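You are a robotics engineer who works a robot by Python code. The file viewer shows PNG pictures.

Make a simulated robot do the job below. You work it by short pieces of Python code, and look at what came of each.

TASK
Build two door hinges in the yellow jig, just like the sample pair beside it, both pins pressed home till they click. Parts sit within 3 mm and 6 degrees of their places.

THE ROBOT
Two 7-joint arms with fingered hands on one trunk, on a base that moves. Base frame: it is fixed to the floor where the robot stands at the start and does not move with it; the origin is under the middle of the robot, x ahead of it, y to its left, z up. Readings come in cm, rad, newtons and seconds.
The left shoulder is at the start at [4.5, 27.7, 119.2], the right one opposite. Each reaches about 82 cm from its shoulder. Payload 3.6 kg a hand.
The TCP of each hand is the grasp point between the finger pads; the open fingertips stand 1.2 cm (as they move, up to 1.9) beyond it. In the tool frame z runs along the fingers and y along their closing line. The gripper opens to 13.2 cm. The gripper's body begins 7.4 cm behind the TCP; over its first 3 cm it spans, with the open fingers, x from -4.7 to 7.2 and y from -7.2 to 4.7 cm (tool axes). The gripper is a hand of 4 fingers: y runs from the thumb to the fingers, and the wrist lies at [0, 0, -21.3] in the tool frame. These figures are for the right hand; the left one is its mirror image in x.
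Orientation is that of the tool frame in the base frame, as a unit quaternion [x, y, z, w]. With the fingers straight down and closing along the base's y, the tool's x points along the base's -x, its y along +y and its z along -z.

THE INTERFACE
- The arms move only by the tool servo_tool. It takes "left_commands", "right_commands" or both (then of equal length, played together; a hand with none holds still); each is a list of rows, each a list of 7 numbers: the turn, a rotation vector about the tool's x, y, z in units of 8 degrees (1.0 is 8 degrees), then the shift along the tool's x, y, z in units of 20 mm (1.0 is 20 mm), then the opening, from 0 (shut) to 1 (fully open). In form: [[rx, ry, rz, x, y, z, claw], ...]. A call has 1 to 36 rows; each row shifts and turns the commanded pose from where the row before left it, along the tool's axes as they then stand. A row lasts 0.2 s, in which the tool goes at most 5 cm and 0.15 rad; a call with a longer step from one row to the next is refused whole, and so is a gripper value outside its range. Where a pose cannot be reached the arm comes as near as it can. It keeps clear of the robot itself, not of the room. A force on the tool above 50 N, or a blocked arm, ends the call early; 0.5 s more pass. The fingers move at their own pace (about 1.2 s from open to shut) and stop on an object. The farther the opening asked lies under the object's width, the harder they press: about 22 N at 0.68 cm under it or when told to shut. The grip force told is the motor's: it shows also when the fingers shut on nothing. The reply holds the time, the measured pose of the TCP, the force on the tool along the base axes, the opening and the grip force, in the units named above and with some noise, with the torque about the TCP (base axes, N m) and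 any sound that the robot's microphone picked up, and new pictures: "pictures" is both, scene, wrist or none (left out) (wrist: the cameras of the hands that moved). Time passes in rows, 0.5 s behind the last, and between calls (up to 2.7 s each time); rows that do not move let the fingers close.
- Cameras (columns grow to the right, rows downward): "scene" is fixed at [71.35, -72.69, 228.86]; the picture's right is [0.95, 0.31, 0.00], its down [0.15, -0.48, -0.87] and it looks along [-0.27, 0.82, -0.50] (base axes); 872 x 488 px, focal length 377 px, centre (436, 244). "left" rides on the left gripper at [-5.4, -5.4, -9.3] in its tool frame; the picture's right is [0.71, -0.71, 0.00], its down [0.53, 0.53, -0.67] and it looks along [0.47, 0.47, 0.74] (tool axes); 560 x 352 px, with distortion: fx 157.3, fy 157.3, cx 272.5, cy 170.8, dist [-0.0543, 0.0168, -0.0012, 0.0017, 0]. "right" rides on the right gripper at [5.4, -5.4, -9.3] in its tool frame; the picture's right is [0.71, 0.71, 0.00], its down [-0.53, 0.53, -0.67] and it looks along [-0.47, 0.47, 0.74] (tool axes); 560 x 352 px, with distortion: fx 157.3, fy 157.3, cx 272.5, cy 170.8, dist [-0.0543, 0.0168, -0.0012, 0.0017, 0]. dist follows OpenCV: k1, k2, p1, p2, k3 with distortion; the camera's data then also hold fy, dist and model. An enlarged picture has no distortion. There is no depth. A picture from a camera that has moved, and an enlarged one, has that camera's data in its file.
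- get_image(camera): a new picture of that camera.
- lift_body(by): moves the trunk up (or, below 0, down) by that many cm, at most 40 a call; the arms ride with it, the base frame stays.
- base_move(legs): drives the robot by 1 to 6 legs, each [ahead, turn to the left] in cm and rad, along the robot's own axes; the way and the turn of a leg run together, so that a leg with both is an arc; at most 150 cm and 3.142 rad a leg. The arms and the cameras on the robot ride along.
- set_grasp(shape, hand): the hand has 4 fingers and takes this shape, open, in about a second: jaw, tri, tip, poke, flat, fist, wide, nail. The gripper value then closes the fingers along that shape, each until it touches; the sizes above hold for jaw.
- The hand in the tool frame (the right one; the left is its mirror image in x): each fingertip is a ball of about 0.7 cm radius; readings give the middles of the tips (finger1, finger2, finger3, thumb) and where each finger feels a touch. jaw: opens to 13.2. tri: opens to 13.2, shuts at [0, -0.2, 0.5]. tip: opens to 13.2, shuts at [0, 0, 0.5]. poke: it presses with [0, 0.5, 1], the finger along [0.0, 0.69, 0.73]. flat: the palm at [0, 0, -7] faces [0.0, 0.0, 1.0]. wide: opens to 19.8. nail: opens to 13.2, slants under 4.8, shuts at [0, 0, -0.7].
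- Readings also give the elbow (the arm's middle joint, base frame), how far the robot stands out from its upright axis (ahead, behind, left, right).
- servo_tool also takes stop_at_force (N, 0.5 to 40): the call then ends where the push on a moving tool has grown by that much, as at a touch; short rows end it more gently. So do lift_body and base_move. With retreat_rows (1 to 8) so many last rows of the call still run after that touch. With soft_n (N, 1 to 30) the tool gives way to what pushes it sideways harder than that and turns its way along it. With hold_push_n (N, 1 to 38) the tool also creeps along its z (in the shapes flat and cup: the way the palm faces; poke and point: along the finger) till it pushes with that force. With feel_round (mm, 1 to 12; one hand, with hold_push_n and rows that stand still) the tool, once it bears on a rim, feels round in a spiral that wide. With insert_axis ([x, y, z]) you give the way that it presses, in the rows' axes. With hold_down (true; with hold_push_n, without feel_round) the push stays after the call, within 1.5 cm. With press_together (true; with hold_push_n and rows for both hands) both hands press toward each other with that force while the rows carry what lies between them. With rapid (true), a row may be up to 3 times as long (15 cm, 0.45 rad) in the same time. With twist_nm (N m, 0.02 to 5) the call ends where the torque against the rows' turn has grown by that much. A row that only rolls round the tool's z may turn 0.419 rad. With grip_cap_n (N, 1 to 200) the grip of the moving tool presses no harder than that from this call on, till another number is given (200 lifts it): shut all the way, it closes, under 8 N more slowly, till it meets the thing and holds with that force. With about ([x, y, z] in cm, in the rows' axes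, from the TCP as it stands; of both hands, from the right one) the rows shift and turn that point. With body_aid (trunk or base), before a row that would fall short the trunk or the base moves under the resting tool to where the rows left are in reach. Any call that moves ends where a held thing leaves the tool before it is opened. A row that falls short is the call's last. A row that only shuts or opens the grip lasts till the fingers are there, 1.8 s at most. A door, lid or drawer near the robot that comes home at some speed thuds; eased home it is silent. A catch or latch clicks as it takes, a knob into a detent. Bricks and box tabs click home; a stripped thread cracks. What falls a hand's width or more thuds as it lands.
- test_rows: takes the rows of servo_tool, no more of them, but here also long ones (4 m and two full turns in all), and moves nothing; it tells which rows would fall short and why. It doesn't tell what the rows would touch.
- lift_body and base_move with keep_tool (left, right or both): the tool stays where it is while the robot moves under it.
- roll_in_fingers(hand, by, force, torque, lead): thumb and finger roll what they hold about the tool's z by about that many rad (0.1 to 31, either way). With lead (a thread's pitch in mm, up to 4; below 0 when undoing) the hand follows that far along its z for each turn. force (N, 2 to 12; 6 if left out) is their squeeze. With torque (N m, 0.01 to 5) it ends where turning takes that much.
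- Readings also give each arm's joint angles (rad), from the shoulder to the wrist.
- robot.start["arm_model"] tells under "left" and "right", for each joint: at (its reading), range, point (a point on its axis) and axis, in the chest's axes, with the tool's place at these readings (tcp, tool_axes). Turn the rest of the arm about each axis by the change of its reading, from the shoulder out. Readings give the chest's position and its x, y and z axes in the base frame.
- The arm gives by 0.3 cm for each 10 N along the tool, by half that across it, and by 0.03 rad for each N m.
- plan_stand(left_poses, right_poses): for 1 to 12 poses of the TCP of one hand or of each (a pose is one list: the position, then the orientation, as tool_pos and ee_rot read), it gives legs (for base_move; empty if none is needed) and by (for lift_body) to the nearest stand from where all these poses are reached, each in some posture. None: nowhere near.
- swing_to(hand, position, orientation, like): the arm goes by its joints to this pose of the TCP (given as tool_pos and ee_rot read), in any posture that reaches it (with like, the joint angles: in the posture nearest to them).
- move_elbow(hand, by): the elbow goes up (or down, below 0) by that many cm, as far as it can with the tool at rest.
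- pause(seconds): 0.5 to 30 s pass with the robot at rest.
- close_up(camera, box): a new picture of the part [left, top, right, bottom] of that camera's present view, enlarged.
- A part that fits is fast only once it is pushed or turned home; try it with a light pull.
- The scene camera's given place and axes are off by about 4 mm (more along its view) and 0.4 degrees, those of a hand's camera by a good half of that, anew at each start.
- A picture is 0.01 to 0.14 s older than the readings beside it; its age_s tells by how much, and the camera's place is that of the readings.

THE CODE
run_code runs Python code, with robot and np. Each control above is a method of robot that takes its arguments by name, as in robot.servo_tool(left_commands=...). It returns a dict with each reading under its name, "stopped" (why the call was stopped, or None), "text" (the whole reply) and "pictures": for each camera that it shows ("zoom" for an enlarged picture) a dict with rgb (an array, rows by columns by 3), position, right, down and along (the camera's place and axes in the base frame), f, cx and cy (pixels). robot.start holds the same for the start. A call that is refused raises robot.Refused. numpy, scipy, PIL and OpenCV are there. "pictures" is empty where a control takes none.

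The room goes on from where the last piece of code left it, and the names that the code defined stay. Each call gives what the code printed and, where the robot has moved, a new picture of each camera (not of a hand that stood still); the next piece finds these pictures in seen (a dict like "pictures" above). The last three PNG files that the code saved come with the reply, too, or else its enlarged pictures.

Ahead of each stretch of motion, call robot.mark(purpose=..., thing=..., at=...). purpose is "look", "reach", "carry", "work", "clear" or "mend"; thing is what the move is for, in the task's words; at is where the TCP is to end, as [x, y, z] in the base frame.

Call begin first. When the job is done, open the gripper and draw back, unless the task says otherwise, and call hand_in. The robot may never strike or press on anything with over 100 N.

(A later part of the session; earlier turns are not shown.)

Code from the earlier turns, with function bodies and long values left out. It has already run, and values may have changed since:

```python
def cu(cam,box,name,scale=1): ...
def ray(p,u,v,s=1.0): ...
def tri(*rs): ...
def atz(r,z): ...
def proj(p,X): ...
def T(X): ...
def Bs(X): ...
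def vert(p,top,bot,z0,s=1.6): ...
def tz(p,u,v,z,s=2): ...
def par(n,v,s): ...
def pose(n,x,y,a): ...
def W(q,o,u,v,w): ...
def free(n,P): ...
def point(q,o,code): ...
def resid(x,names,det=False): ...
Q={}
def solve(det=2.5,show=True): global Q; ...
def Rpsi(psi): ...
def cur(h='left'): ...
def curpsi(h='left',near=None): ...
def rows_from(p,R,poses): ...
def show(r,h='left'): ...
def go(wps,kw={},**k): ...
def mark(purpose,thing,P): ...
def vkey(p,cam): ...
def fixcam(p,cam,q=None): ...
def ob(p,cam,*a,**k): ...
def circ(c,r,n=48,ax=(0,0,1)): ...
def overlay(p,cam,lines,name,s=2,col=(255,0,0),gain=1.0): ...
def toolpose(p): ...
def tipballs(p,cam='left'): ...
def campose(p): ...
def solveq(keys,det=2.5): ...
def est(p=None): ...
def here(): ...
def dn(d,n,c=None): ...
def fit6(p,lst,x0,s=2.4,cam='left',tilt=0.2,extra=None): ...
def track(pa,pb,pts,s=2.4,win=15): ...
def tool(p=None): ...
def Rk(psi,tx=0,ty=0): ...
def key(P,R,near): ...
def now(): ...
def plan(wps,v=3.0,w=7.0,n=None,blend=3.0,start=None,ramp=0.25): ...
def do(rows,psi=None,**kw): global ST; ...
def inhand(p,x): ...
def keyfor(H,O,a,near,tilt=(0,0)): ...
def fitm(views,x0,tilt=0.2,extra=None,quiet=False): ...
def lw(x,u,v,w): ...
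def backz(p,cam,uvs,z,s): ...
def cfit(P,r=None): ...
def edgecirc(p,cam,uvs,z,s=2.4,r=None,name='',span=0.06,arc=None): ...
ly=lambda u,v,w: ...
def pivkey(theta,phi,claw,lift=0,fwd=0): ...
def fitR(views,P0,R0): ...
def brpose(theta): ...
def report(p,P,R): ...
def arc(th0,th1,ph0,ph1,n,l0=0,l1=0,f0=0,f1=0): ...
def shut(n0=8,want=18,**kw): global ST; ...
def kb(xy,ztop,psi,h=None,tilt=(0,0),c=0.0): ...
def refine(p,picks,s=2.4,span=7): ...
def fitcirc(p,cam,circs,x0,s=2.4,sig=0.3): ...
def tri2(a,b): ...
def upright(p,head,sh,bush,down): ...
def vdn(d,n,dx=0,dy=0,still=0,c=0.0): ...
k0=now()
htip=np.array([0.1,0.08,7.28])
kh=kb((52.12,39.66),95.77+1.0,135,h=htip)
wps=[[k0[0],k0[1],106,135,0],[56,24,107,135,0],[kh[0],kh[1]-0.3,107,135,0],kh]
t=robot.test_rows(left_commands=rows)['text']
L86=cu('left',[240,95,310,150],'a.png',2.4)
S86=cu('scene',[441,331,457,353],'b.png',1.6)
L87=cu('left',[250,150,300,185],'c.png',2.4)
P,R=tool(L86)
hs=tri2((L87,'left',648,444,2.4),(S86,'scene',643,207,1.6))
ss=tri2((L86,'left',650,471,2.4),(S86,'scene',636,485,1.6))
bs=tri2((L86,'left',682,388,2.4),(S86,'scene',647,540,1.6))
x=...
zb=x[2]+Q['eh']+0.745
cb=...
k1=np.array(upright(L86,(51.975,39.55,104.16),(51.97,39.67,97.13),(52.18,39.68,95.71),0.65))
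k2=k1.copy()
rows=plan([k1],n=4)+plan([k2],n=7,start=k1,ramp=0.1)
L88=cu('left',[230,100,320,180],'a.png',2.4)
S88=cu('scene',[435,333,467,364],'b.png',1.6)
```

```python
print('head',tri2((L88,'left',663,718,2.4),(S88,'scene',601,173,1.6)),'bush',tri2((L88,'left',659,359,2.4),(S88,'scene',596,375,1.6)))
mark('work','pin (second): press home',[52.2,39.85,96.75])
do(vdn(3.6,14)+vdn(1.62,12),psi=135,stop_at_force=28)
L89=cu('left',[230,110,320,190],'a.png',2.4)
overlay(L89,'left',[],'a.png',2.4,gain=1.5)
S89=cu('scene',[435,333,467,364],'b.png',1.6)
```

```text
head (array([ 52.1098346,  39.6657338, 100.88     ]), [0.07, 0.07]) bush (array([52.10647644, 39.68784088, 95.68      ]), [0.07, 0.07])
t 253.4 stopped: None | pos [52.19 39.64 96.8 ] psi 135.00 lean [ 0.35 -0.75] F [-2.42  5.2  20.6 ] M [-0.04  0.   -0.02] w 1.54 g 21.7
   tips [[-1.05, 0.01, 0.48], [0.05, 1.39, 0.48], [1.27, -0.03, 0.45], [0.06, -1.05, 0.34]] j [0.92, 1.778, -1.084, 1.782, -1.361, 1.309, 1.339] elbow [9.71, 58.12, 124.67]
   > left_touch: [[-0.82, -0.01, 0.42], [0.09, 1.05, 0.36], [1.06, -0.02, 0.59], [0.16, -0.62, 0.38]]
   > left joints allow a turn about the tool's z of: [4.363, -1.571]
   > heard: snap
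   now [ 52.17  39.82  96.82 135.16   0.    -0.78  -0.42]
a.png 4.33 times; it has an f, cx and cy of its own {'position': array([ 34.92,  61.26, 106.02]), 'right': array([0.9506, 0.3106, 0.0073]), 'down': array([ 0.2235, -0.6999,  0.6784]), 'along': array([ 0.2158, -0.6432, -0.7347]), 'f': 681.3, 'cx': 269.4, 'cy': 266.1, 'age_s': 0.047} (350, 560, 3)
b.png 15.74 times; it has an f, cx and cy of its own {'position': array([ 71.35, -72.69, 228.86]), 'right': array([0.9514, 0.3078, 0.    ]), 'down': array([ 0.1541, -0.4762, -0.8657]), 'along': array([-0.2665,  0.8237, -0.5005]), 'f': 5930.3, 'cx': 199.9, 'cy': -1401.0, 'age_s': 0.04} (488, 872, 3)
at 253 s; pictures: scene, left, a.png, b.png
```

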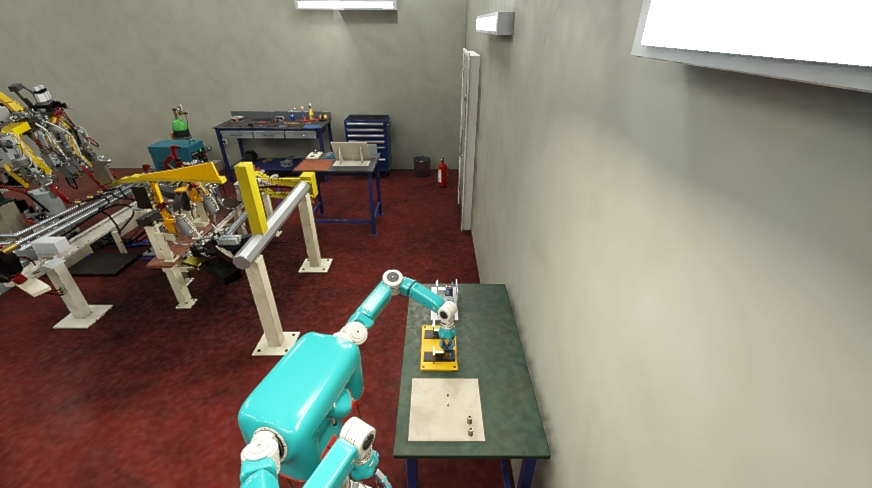

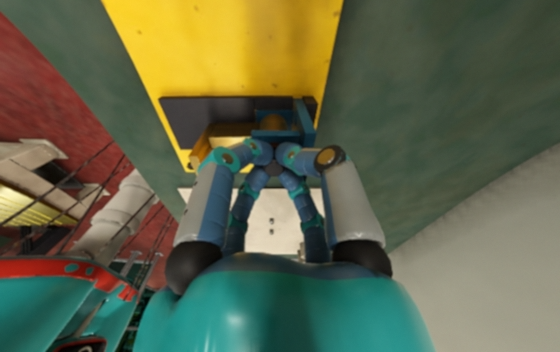

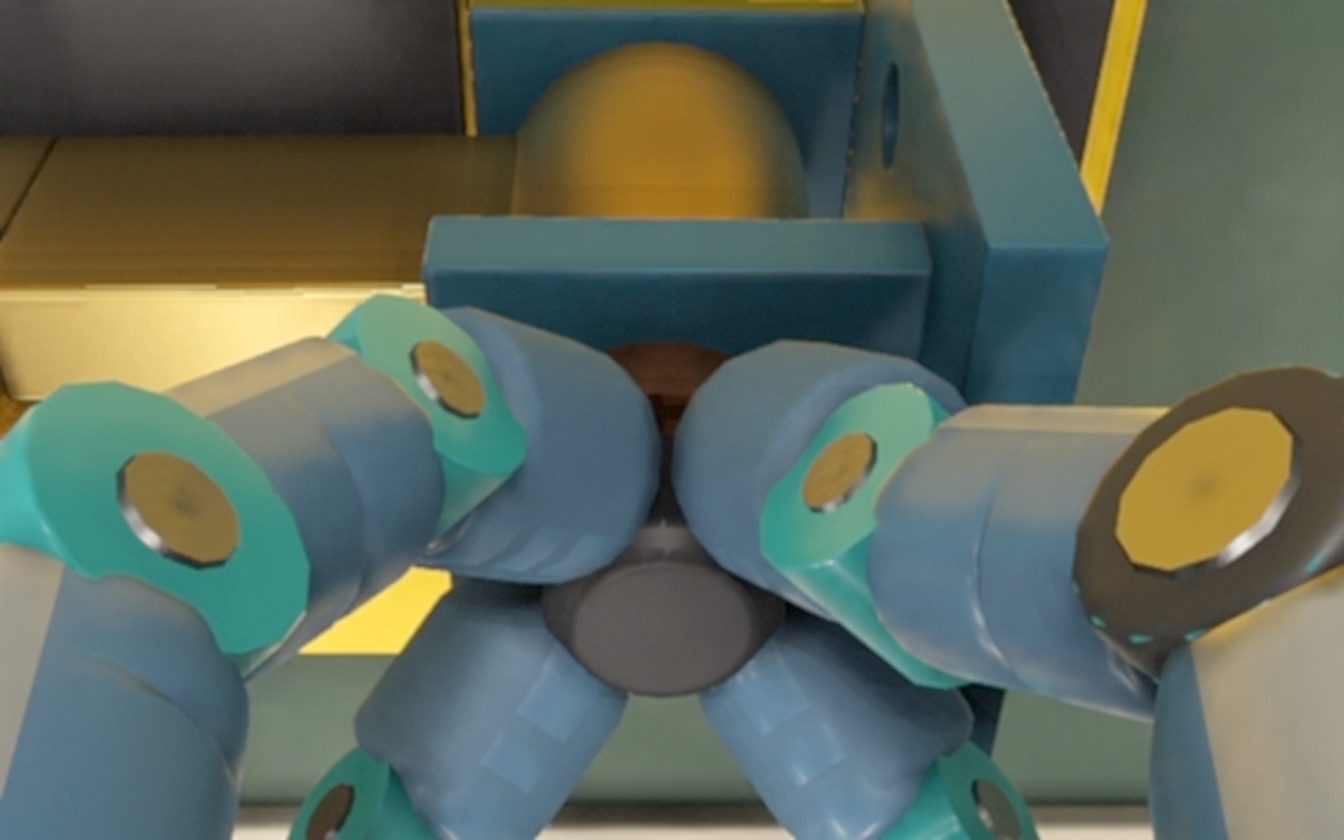

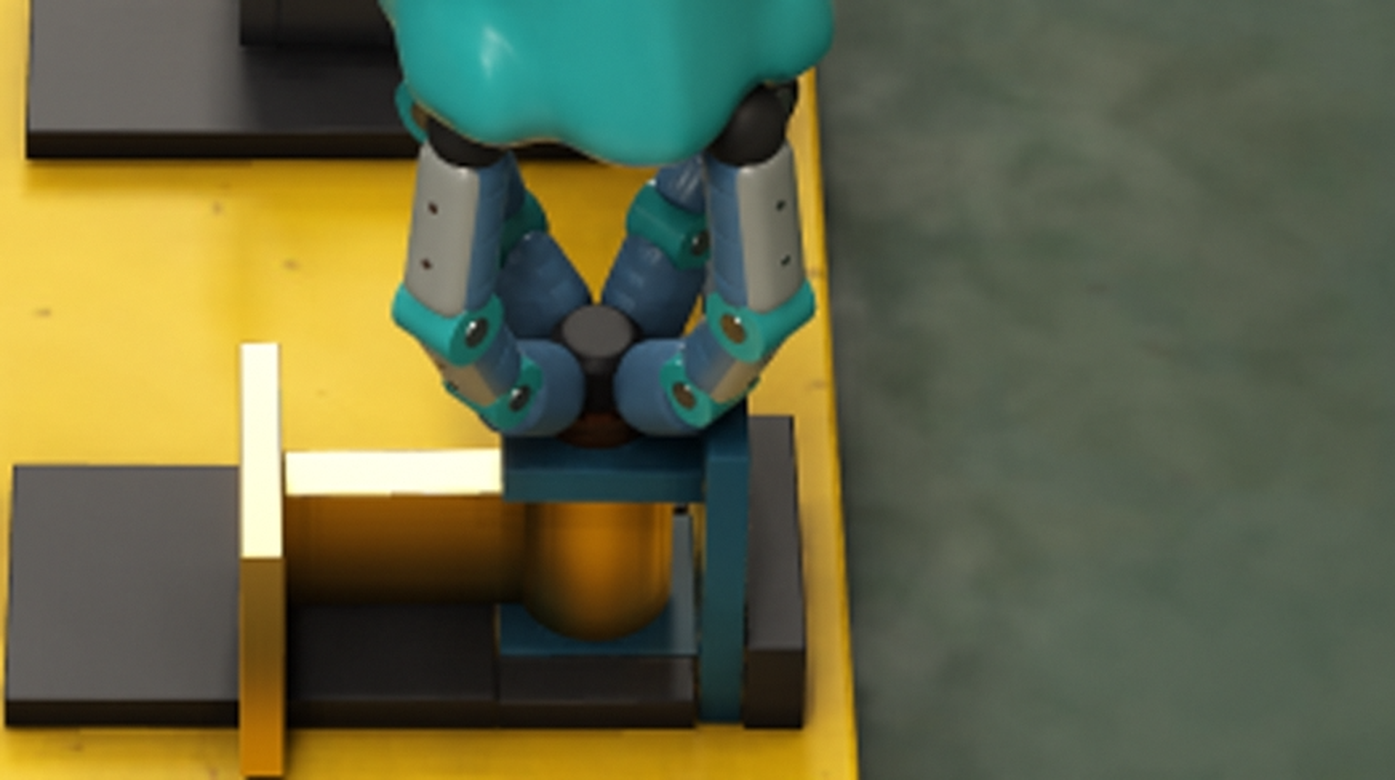

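```python
print('head',tri2((L89,'left',663,625,2.4),(S89,'scene',598,331,1.6)))
mark('work','pin (second): light pull',now()+np.array([0,0,0.15,0,0,0,0]))
do(vdn(-1.4,7,dy=0.05,dx=-0.02,still=2),psi=135)
L90=cu('left',[230,110,320,190],'a.png',2.4)
overlay(L90,'left',[],'a.png',2.4,gain=1.5)
S90=cu('scene',[435,333,467,364],'b.png',1.6)
```

```text
head (array([52.14537433, 39.58066367, 96.92      ]), [0.05, 0.05])
t 255.3 stopped: None | pos [52.29 39.66 96.84] psi 135.00 lean [-0.19 -0.96] F [ 1.62  2.73 -3.9 ] M [0.03 0.03 0.04] w 1.51 g 21.9
   tips [[-1.05, 0.01, 0.48], [0.05, 1.39, 0.48], [1.27, -0.03, 0.45], [0.06, -1.05, 0.34]] j [0.922, 1.78, -1.08, 1.784, -1.354, 1.323, 1.34] elbow [9.27, 58.21, 124.87]
   > left_mean force: [0.03, 2.44, -3.45]
   > left_touch: [[-0.65, 0.11, 0.42], [0.18, 1.01, 0.4], [1.0, 0.05, 0.44], [0.11, -0.68, 0.42]]
   > right_mean force: [-0.34, -0.07, -0.33]
   > left joints allow a turn about the tool's z of: [4.363, -1.571]
   now [ 52.25  39.73  96.93 135.19   0.    -0.73   0.17]
a.png 4.33 times; it has an f, cx and cy of its own {'position': array([ 35.11,  61.22, 106.13]), 'right': array([ 0.9505,  0.3109, -0.0031]), 'down': array([ 0.2306, -0.6982,  0.6778]), 'along': array([ 0.2086, -0.6449, -0.7353]), 'f': 681.3, 'cx': 269.4, 'cy': 266.1, 'age_s': 0.047} (350, 560, 3)
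b.png 15.74 times; it has an f, cx and cy of its own {'position': array([ 71.35, -72.69, 228.86]), 'right': array([0.9514, 0.3078, 0.    ]), 'down': array([ 0.1541, -0.4762, -0.8657]), 'along': array([-0.2665,  0.8237, -0.5005]), 'f': 5930.3, 'cx': 199.9, 'cy': -1401.0, 'age_s': 0.04} (488, 872, 3)
at 255 s; pictures: scene, a.png, b.png
```

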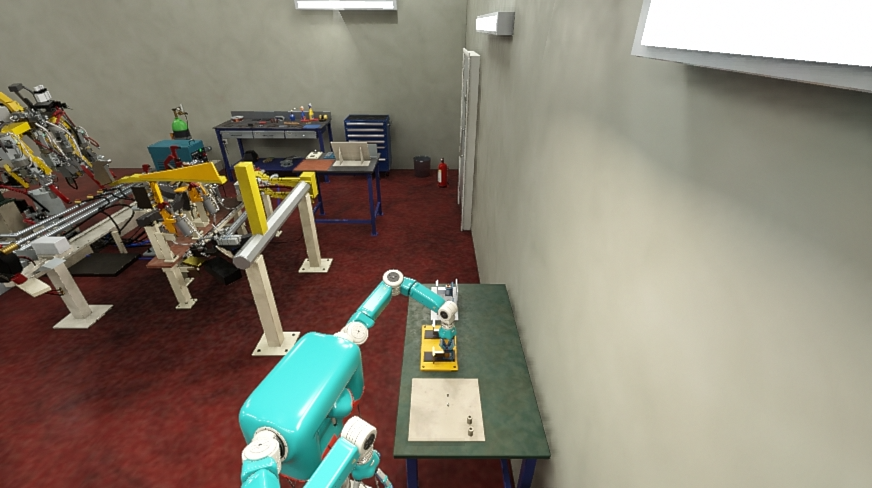

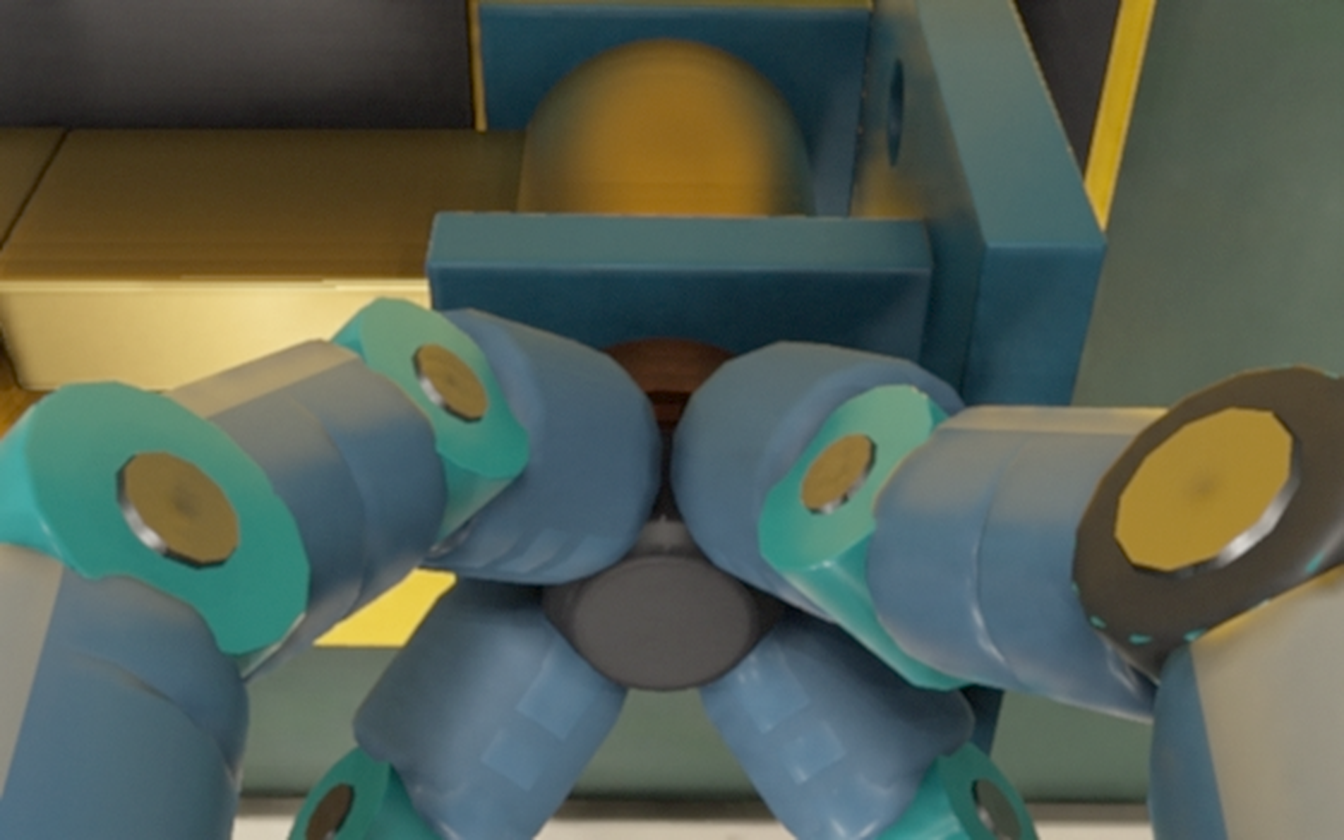

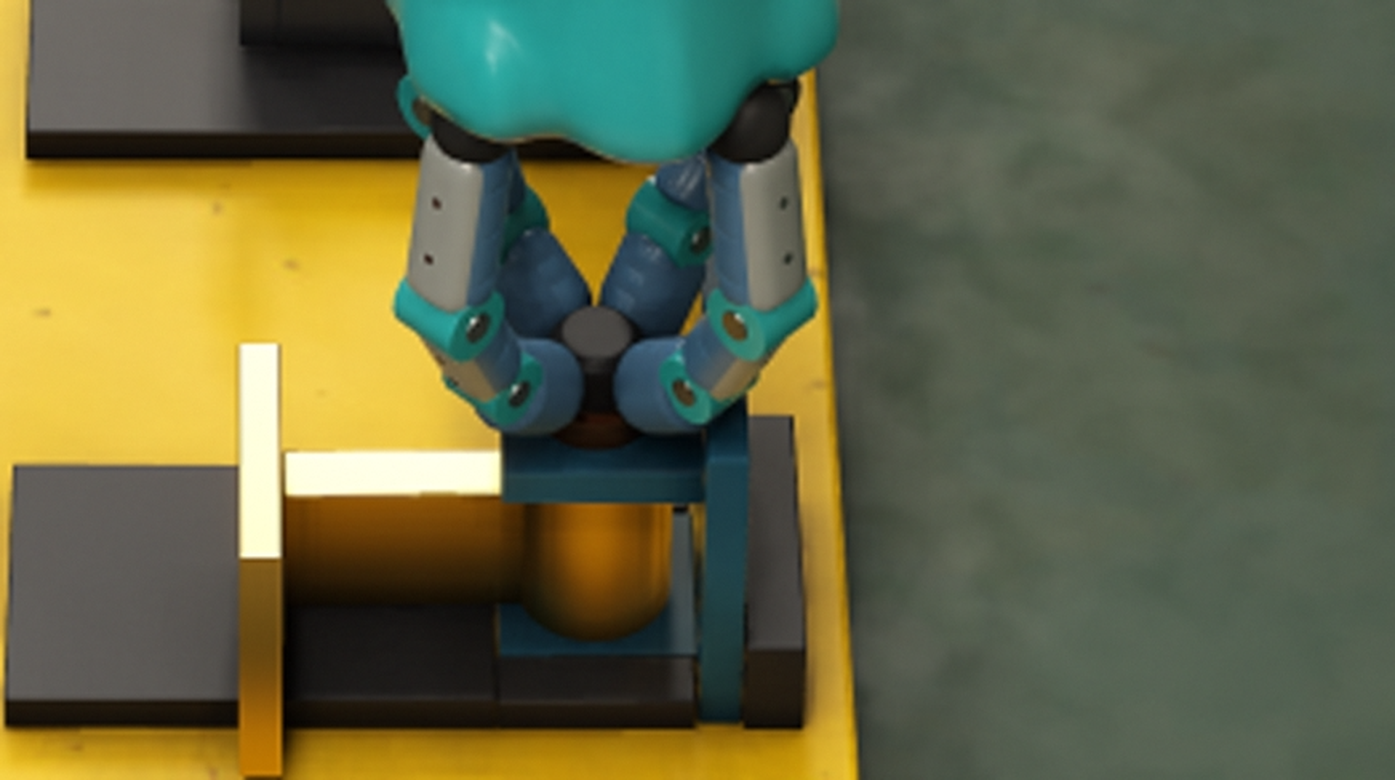

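```python
k0=now()
ka=k0.copy();ka[:3]+=[-0.08,-0.08,0.08];ka[4]=0.16
ke=[37,36,113,135,1.0]
kb_=ka.copy();kb_[2]+=3.0
kc=ka.copy();kc[2]+=8;kc[4]=0.4
r1=plan([ka],n=3)
for r in r1: r[6]=0.16
rows=r1+plan([kb_,kc,ke],v=2.6,start=ka,blend=3)
t=robot.test_rows(left_commands=rows)['text'];print(len(rows),t)
assert 'every row is in reach' in t
mark('clear','the finished hinges',ke)
do(rows,psi=135)
S91=cu('scene',[415,275,475,375],'a.png',1.6)
S92=cu('scene',[420,316,465,344],'b.png',1.6)
S93=cu('scene',[420,338,465,368],'c.png',1.6)
```

```text
16 every row is in reach
left fingertips at the last pose, as now bent (base frame): [[23.1, 46.2, 112.7], [23.4, 44.4, 112.7], [25.2, 45.1, 112.7], [24.5, 46.5, 112.7]]
t 260.2 stopped: None | pos [ 36.96  36.08 113.1 ] psi 135.00 lean [ 0.14 -0.22] F [-1.04 -0.61  0.1 ] M [0.01 0.04 0.  ] w 13.12 g 0.1
   tips [[-7.28, -0.03, 0.43], [-0.05, 7.33, 0.52], [7.29, 0.04, 0.49], [-0.01, -7.17, 0.55]] j [1.173, 2.255, -0.874, 2.253, -0.979, 1.587, 1.499] elbow [-3.34, 54.75, 132.49]
   > left joints allow a turn about the tool's z of: [4.538, -1.745]
   now [ 36.92  36.08 113.04 135.     1.    -0.25  -0.11]
a.png 4.88 times; it has an f, cx and cy of its own {'position': array([ 71.35, -72.69, 228.86]), 'right': array([0.9514, 0.3078, 0.    ]), 'down': array([ 0.1541, -0.4762, -0.8657]), 'along': array([-0.2665,  0.8237, -0.5005]), 'f': 1838.4, 'cx': 392.1, 'cy': -151.3, 'age_s': 0.015} (488, 872, 3)
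b.png 16.00 times; it has an f, cx and cy of its own {'position': array([ 71.35, -72.69, 228.86]), 'right': array([0.9514, 0.3078, 0.    ]), 'down': array([ 0.1541, -0.4762, -0.8657]), 'along': array([-0.2665,  0.8237, -0.5005]), 'f': 6027.5, 'cx': 332.0, 'cy': -1132.0, 'age_s': 0.015} (488, 872, 3)
c.png 16.00 times; it has an f, cx and cy of its own {'position': array([ 71.35, -72.69, 228.86]), 'right': array([0.9514, 0.3078, 0.    ]), 'down': array([ 0.1541, -0.4762, -0.8657]), 'along': array([-0.2665,  0.8237, -0.5005]), 'f': 6027.5, 'cx': 332.0, 'cy': -1500.0, 'age_s': 0.015} (488, 872, 3)
at 260 s; pictures: scene, left, a.png, b.png, c.png
```

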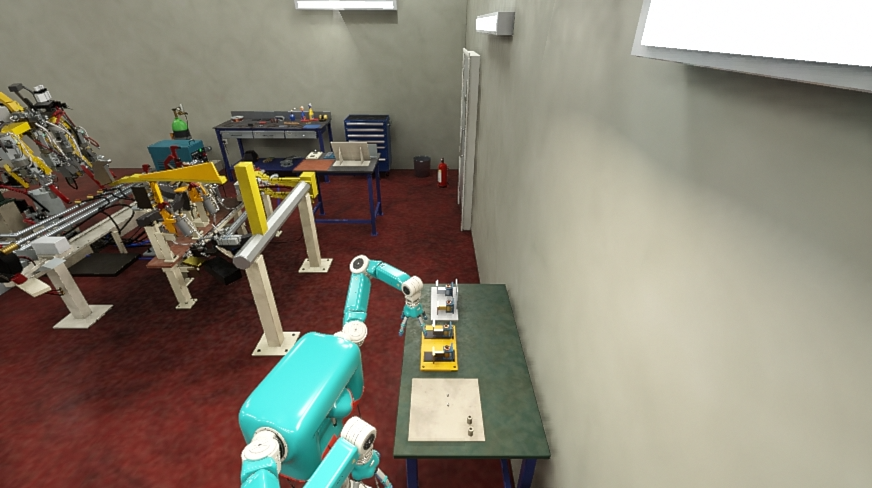

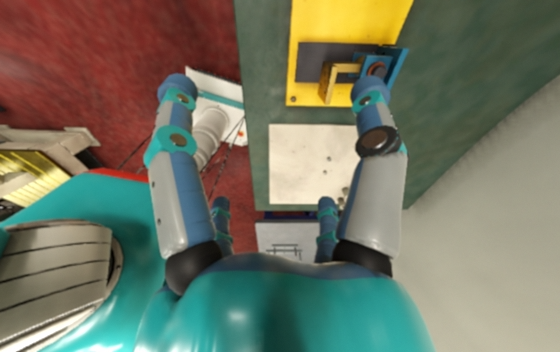

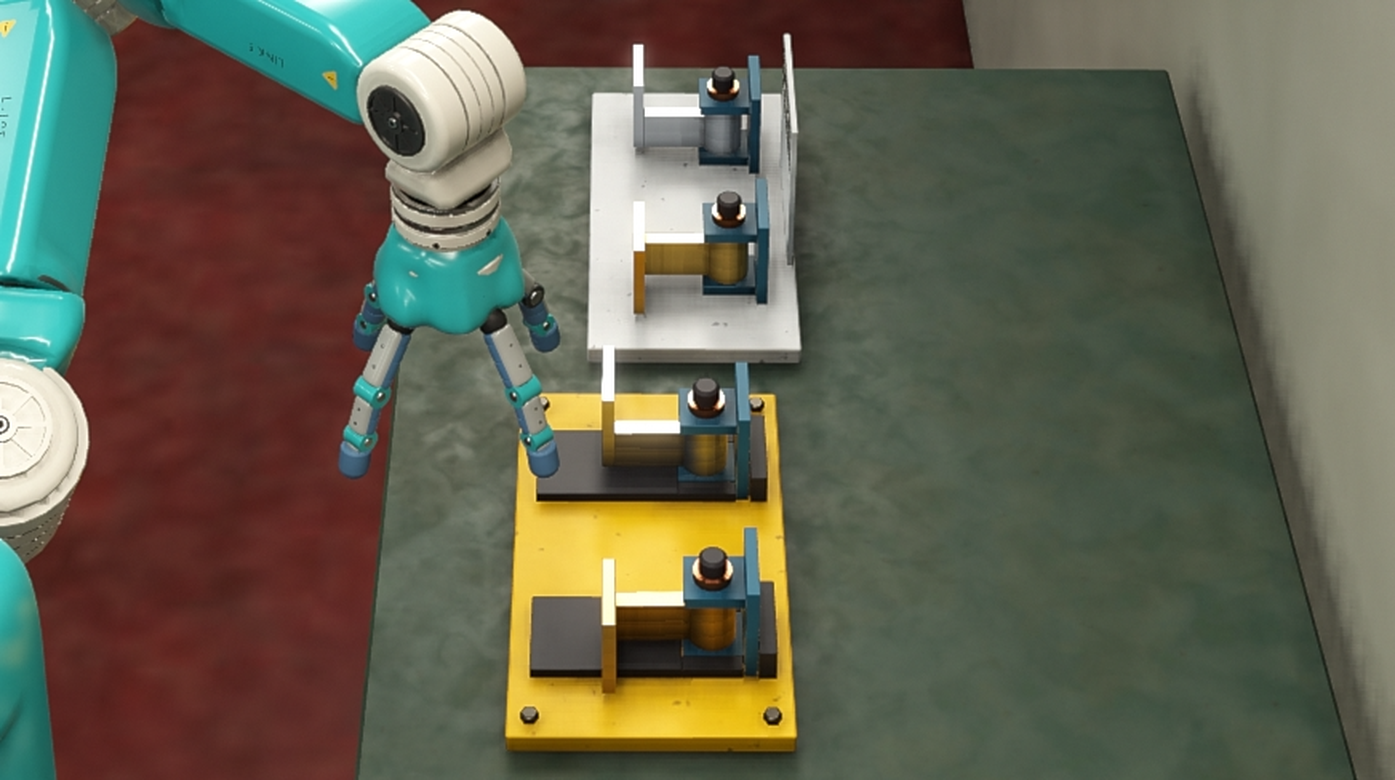

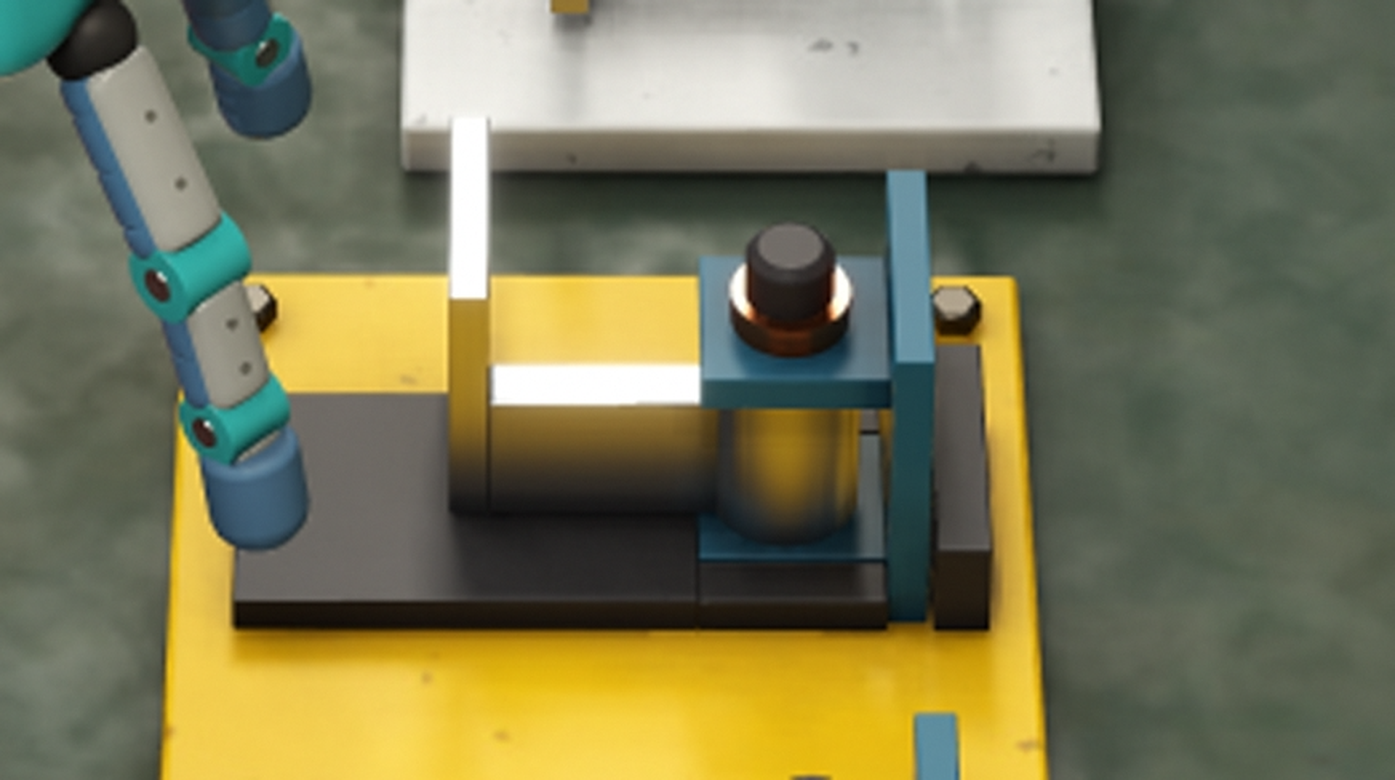

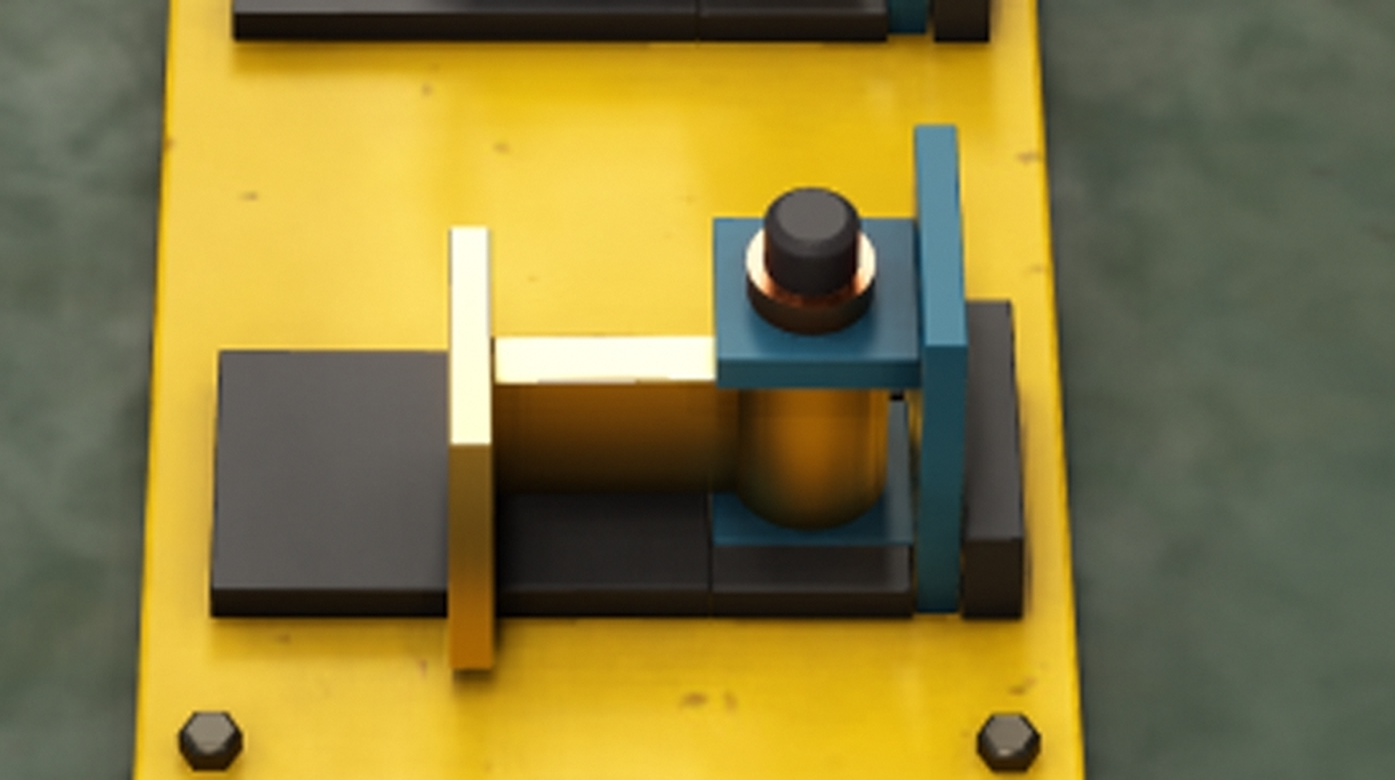

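```python
S94=cu('scene',[424,294,469,322],'a.png',1.6)
S95=cu('scene',[424,277,469,305],'b.png',1.6)
L91=cu('left',[290,30,420,115],'c.png',2.4)
def hgt(p,lo,hi,z):
    a=backz(p,'scene',[lo],z,1.6)[0]
    zs=np.linspace(z,z+3,301);b=np.array([backz(p,'scene',[hi],zz,1.6)[0] for zz in zs]);i=np.abs(b[:,1]-a[1]).argmin();return np.round(a,2),round(zs[i]-z,2)
print('far',hgt(S92,(790,296),(791,246),95.73),'near',hgt(S93,(811,263),(812,212),95.73))
# leaf angles from the arm tops and plates
for nm,p,a,b in [('far',S92,(493,385),(700,384)),('near',S93,(496,360),(714,358))]:
    A=backz(p,'scene',[a,b],93.15,1.6);print(nm,'arm',np.round(A[:,:2],2),np.degrees(np.arctan2(*(A[1]-A[0])[1::-1])).round(1))
for nm,p,a,b in [('far',S92,(468,298),(470,117)),('near',S93,(471,444),(469,227))]:
    A=backz(p,'scene',[a,b],96.0,1.6);print(nm,'plate',np.round(A[:,:2],2),(np.degrees(np.arctan2(*(A[1]-A[0])[1::-1]))-90).round(1))
```

```text
a.png 16.00 times; it has an f, cx and cy of its own {'position': array([ 71.35, -72.69, 228.86]), 'right': array([0.9514, 0.3078, 0.    ]), 'down': array([ 0.1541, -0.4762, -0.8657]), 'along': array([-0.2665,  0.8237, -0.5005]), 'f': 6027.5, 'cx': 268.0, 'cy': -780.0, 'age_s': 0.015} (488, 872, 3)
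b.png 16.00 times; it has an f, cx and cy of its own {'position': array([ 71.35, -72.69, 228.86]), 'right': array([0.9514, 0.3078, 0.    ]), 'down': array([ 0.1541, -0.4762, -0.8657]), 'along': array([-0.2665,  0.8237, -0.5005]), 'f': 6027.5, 'cx': 268.0, 'cy': -508.0, 'age_s': 0.015} (488, 872, 3)
c.png 3.90 times; it has an f, cx and cy of its own {'position': array([ 21.65,  52.95, 122.31]), 'right': array([0.9515, 0.3079, 0.0019]), 'down': array([ 0.2269, -0.7052,  0.6716]), 'along': array([ 0.2081, -0.6386, -0.7408]), 'f': 612.7, 'cx': -52.1, 'cy': 568.5, 'age_s': 0.022} (350, 560, 3)
far (array([52.22, 54.54, 95.73]), np.float64(1.32)) near (array([52.16, 39.54, 95.73]), np.float64(1.3))
far arm [[46.3  54.79]
 [50.46 54.8 ]] 0.2
near arm [[46.3  39.64]
 [50.39 39.68]] 0.5
far plate [[45.79 54.21]
 [45.84 59.56]] -0.5
near plate [[45.82 34.86]
 [45.79 40.21]] 0.3
at 260 s; pictures: a.png, b.png, c.png
```

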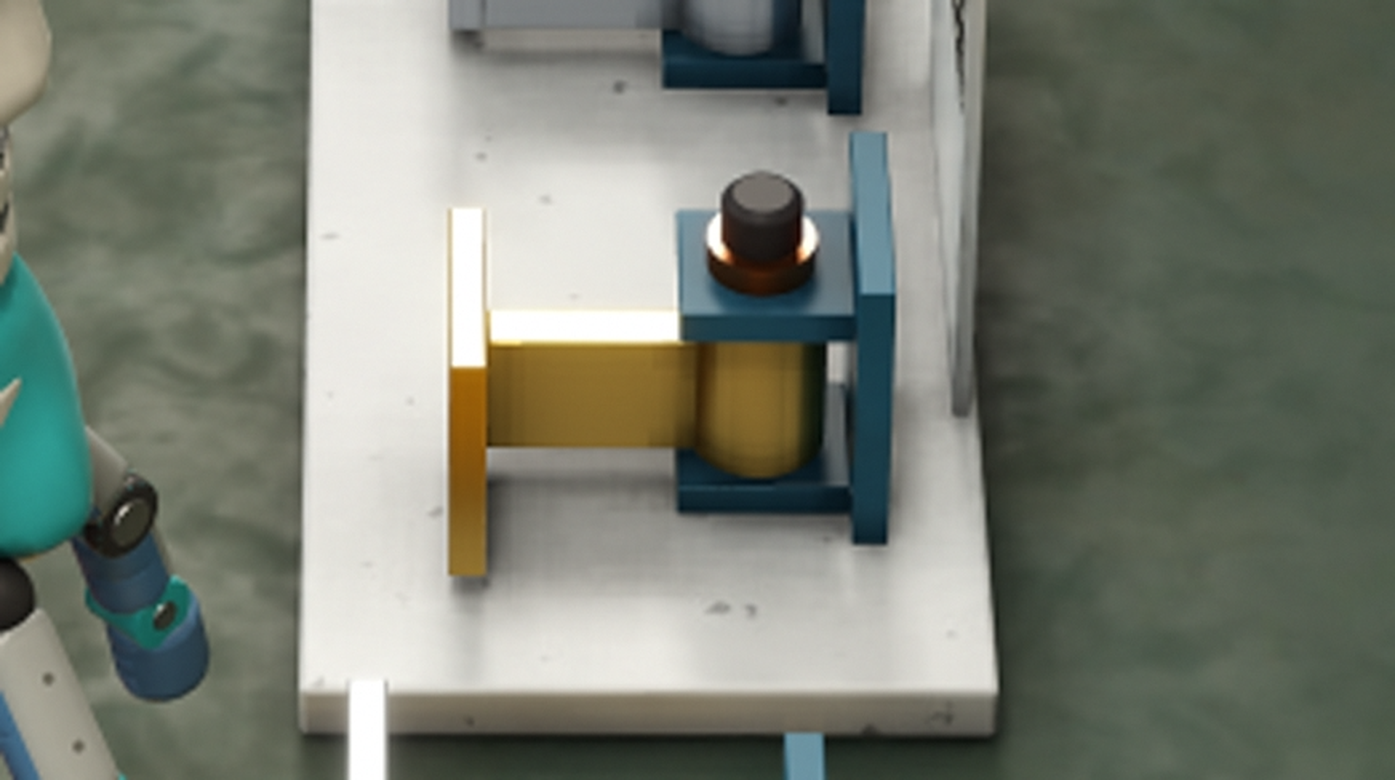

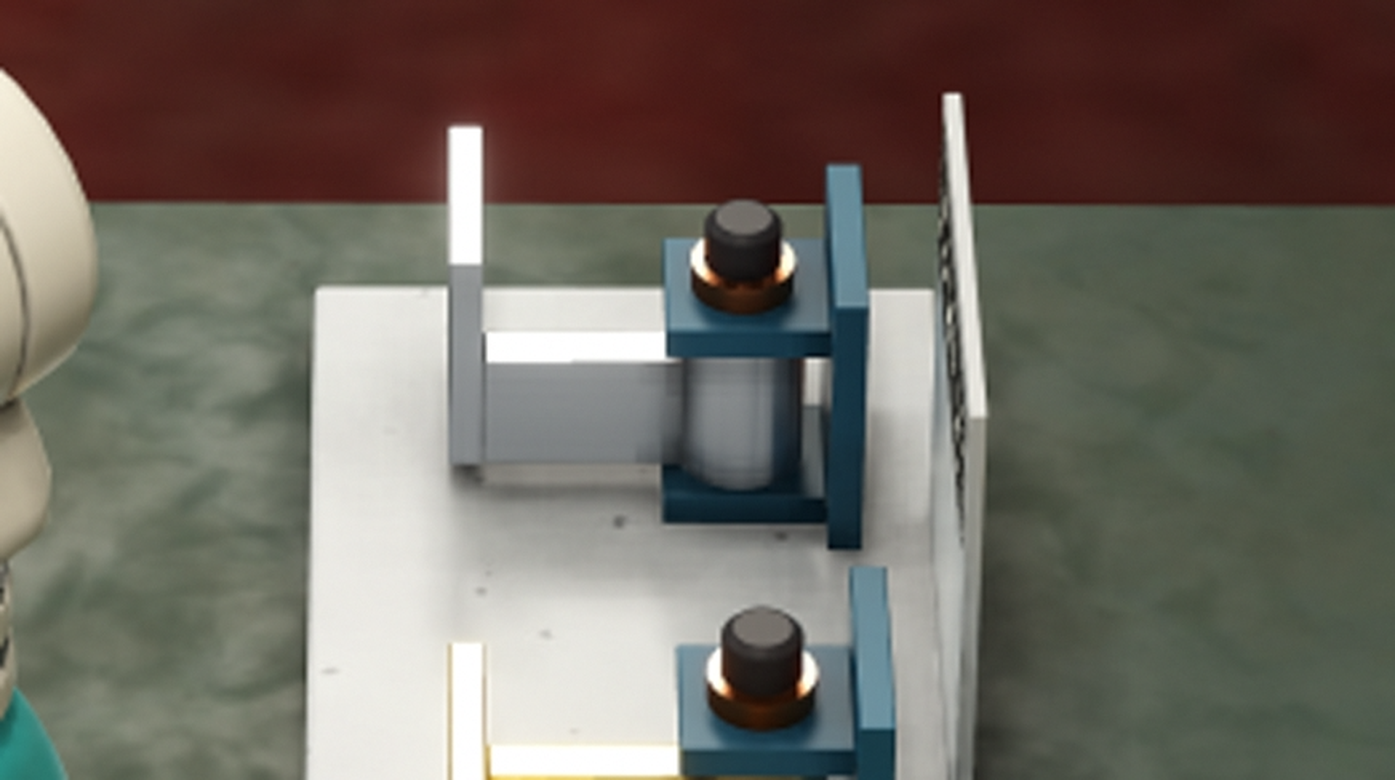

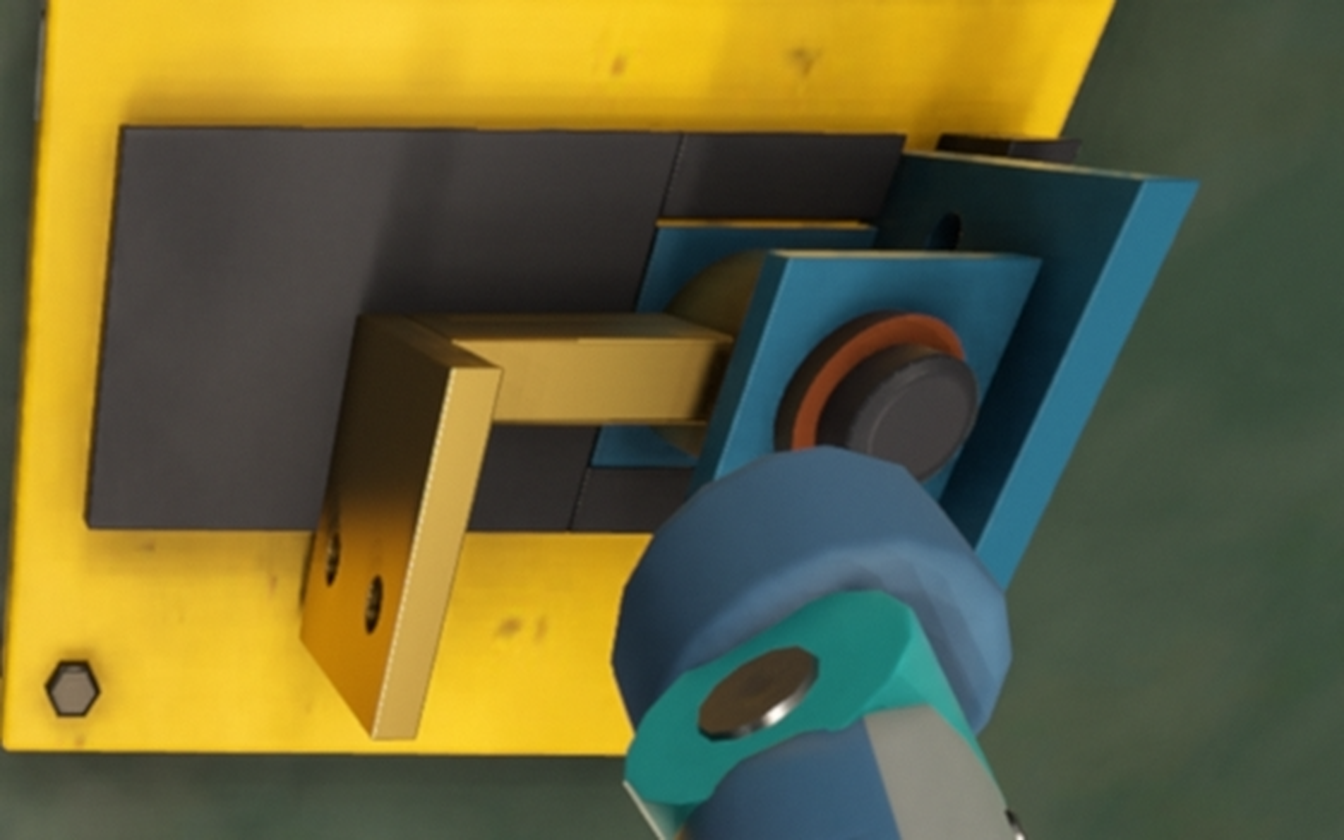

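Request:
hand_in()

```text
Handed in.
```

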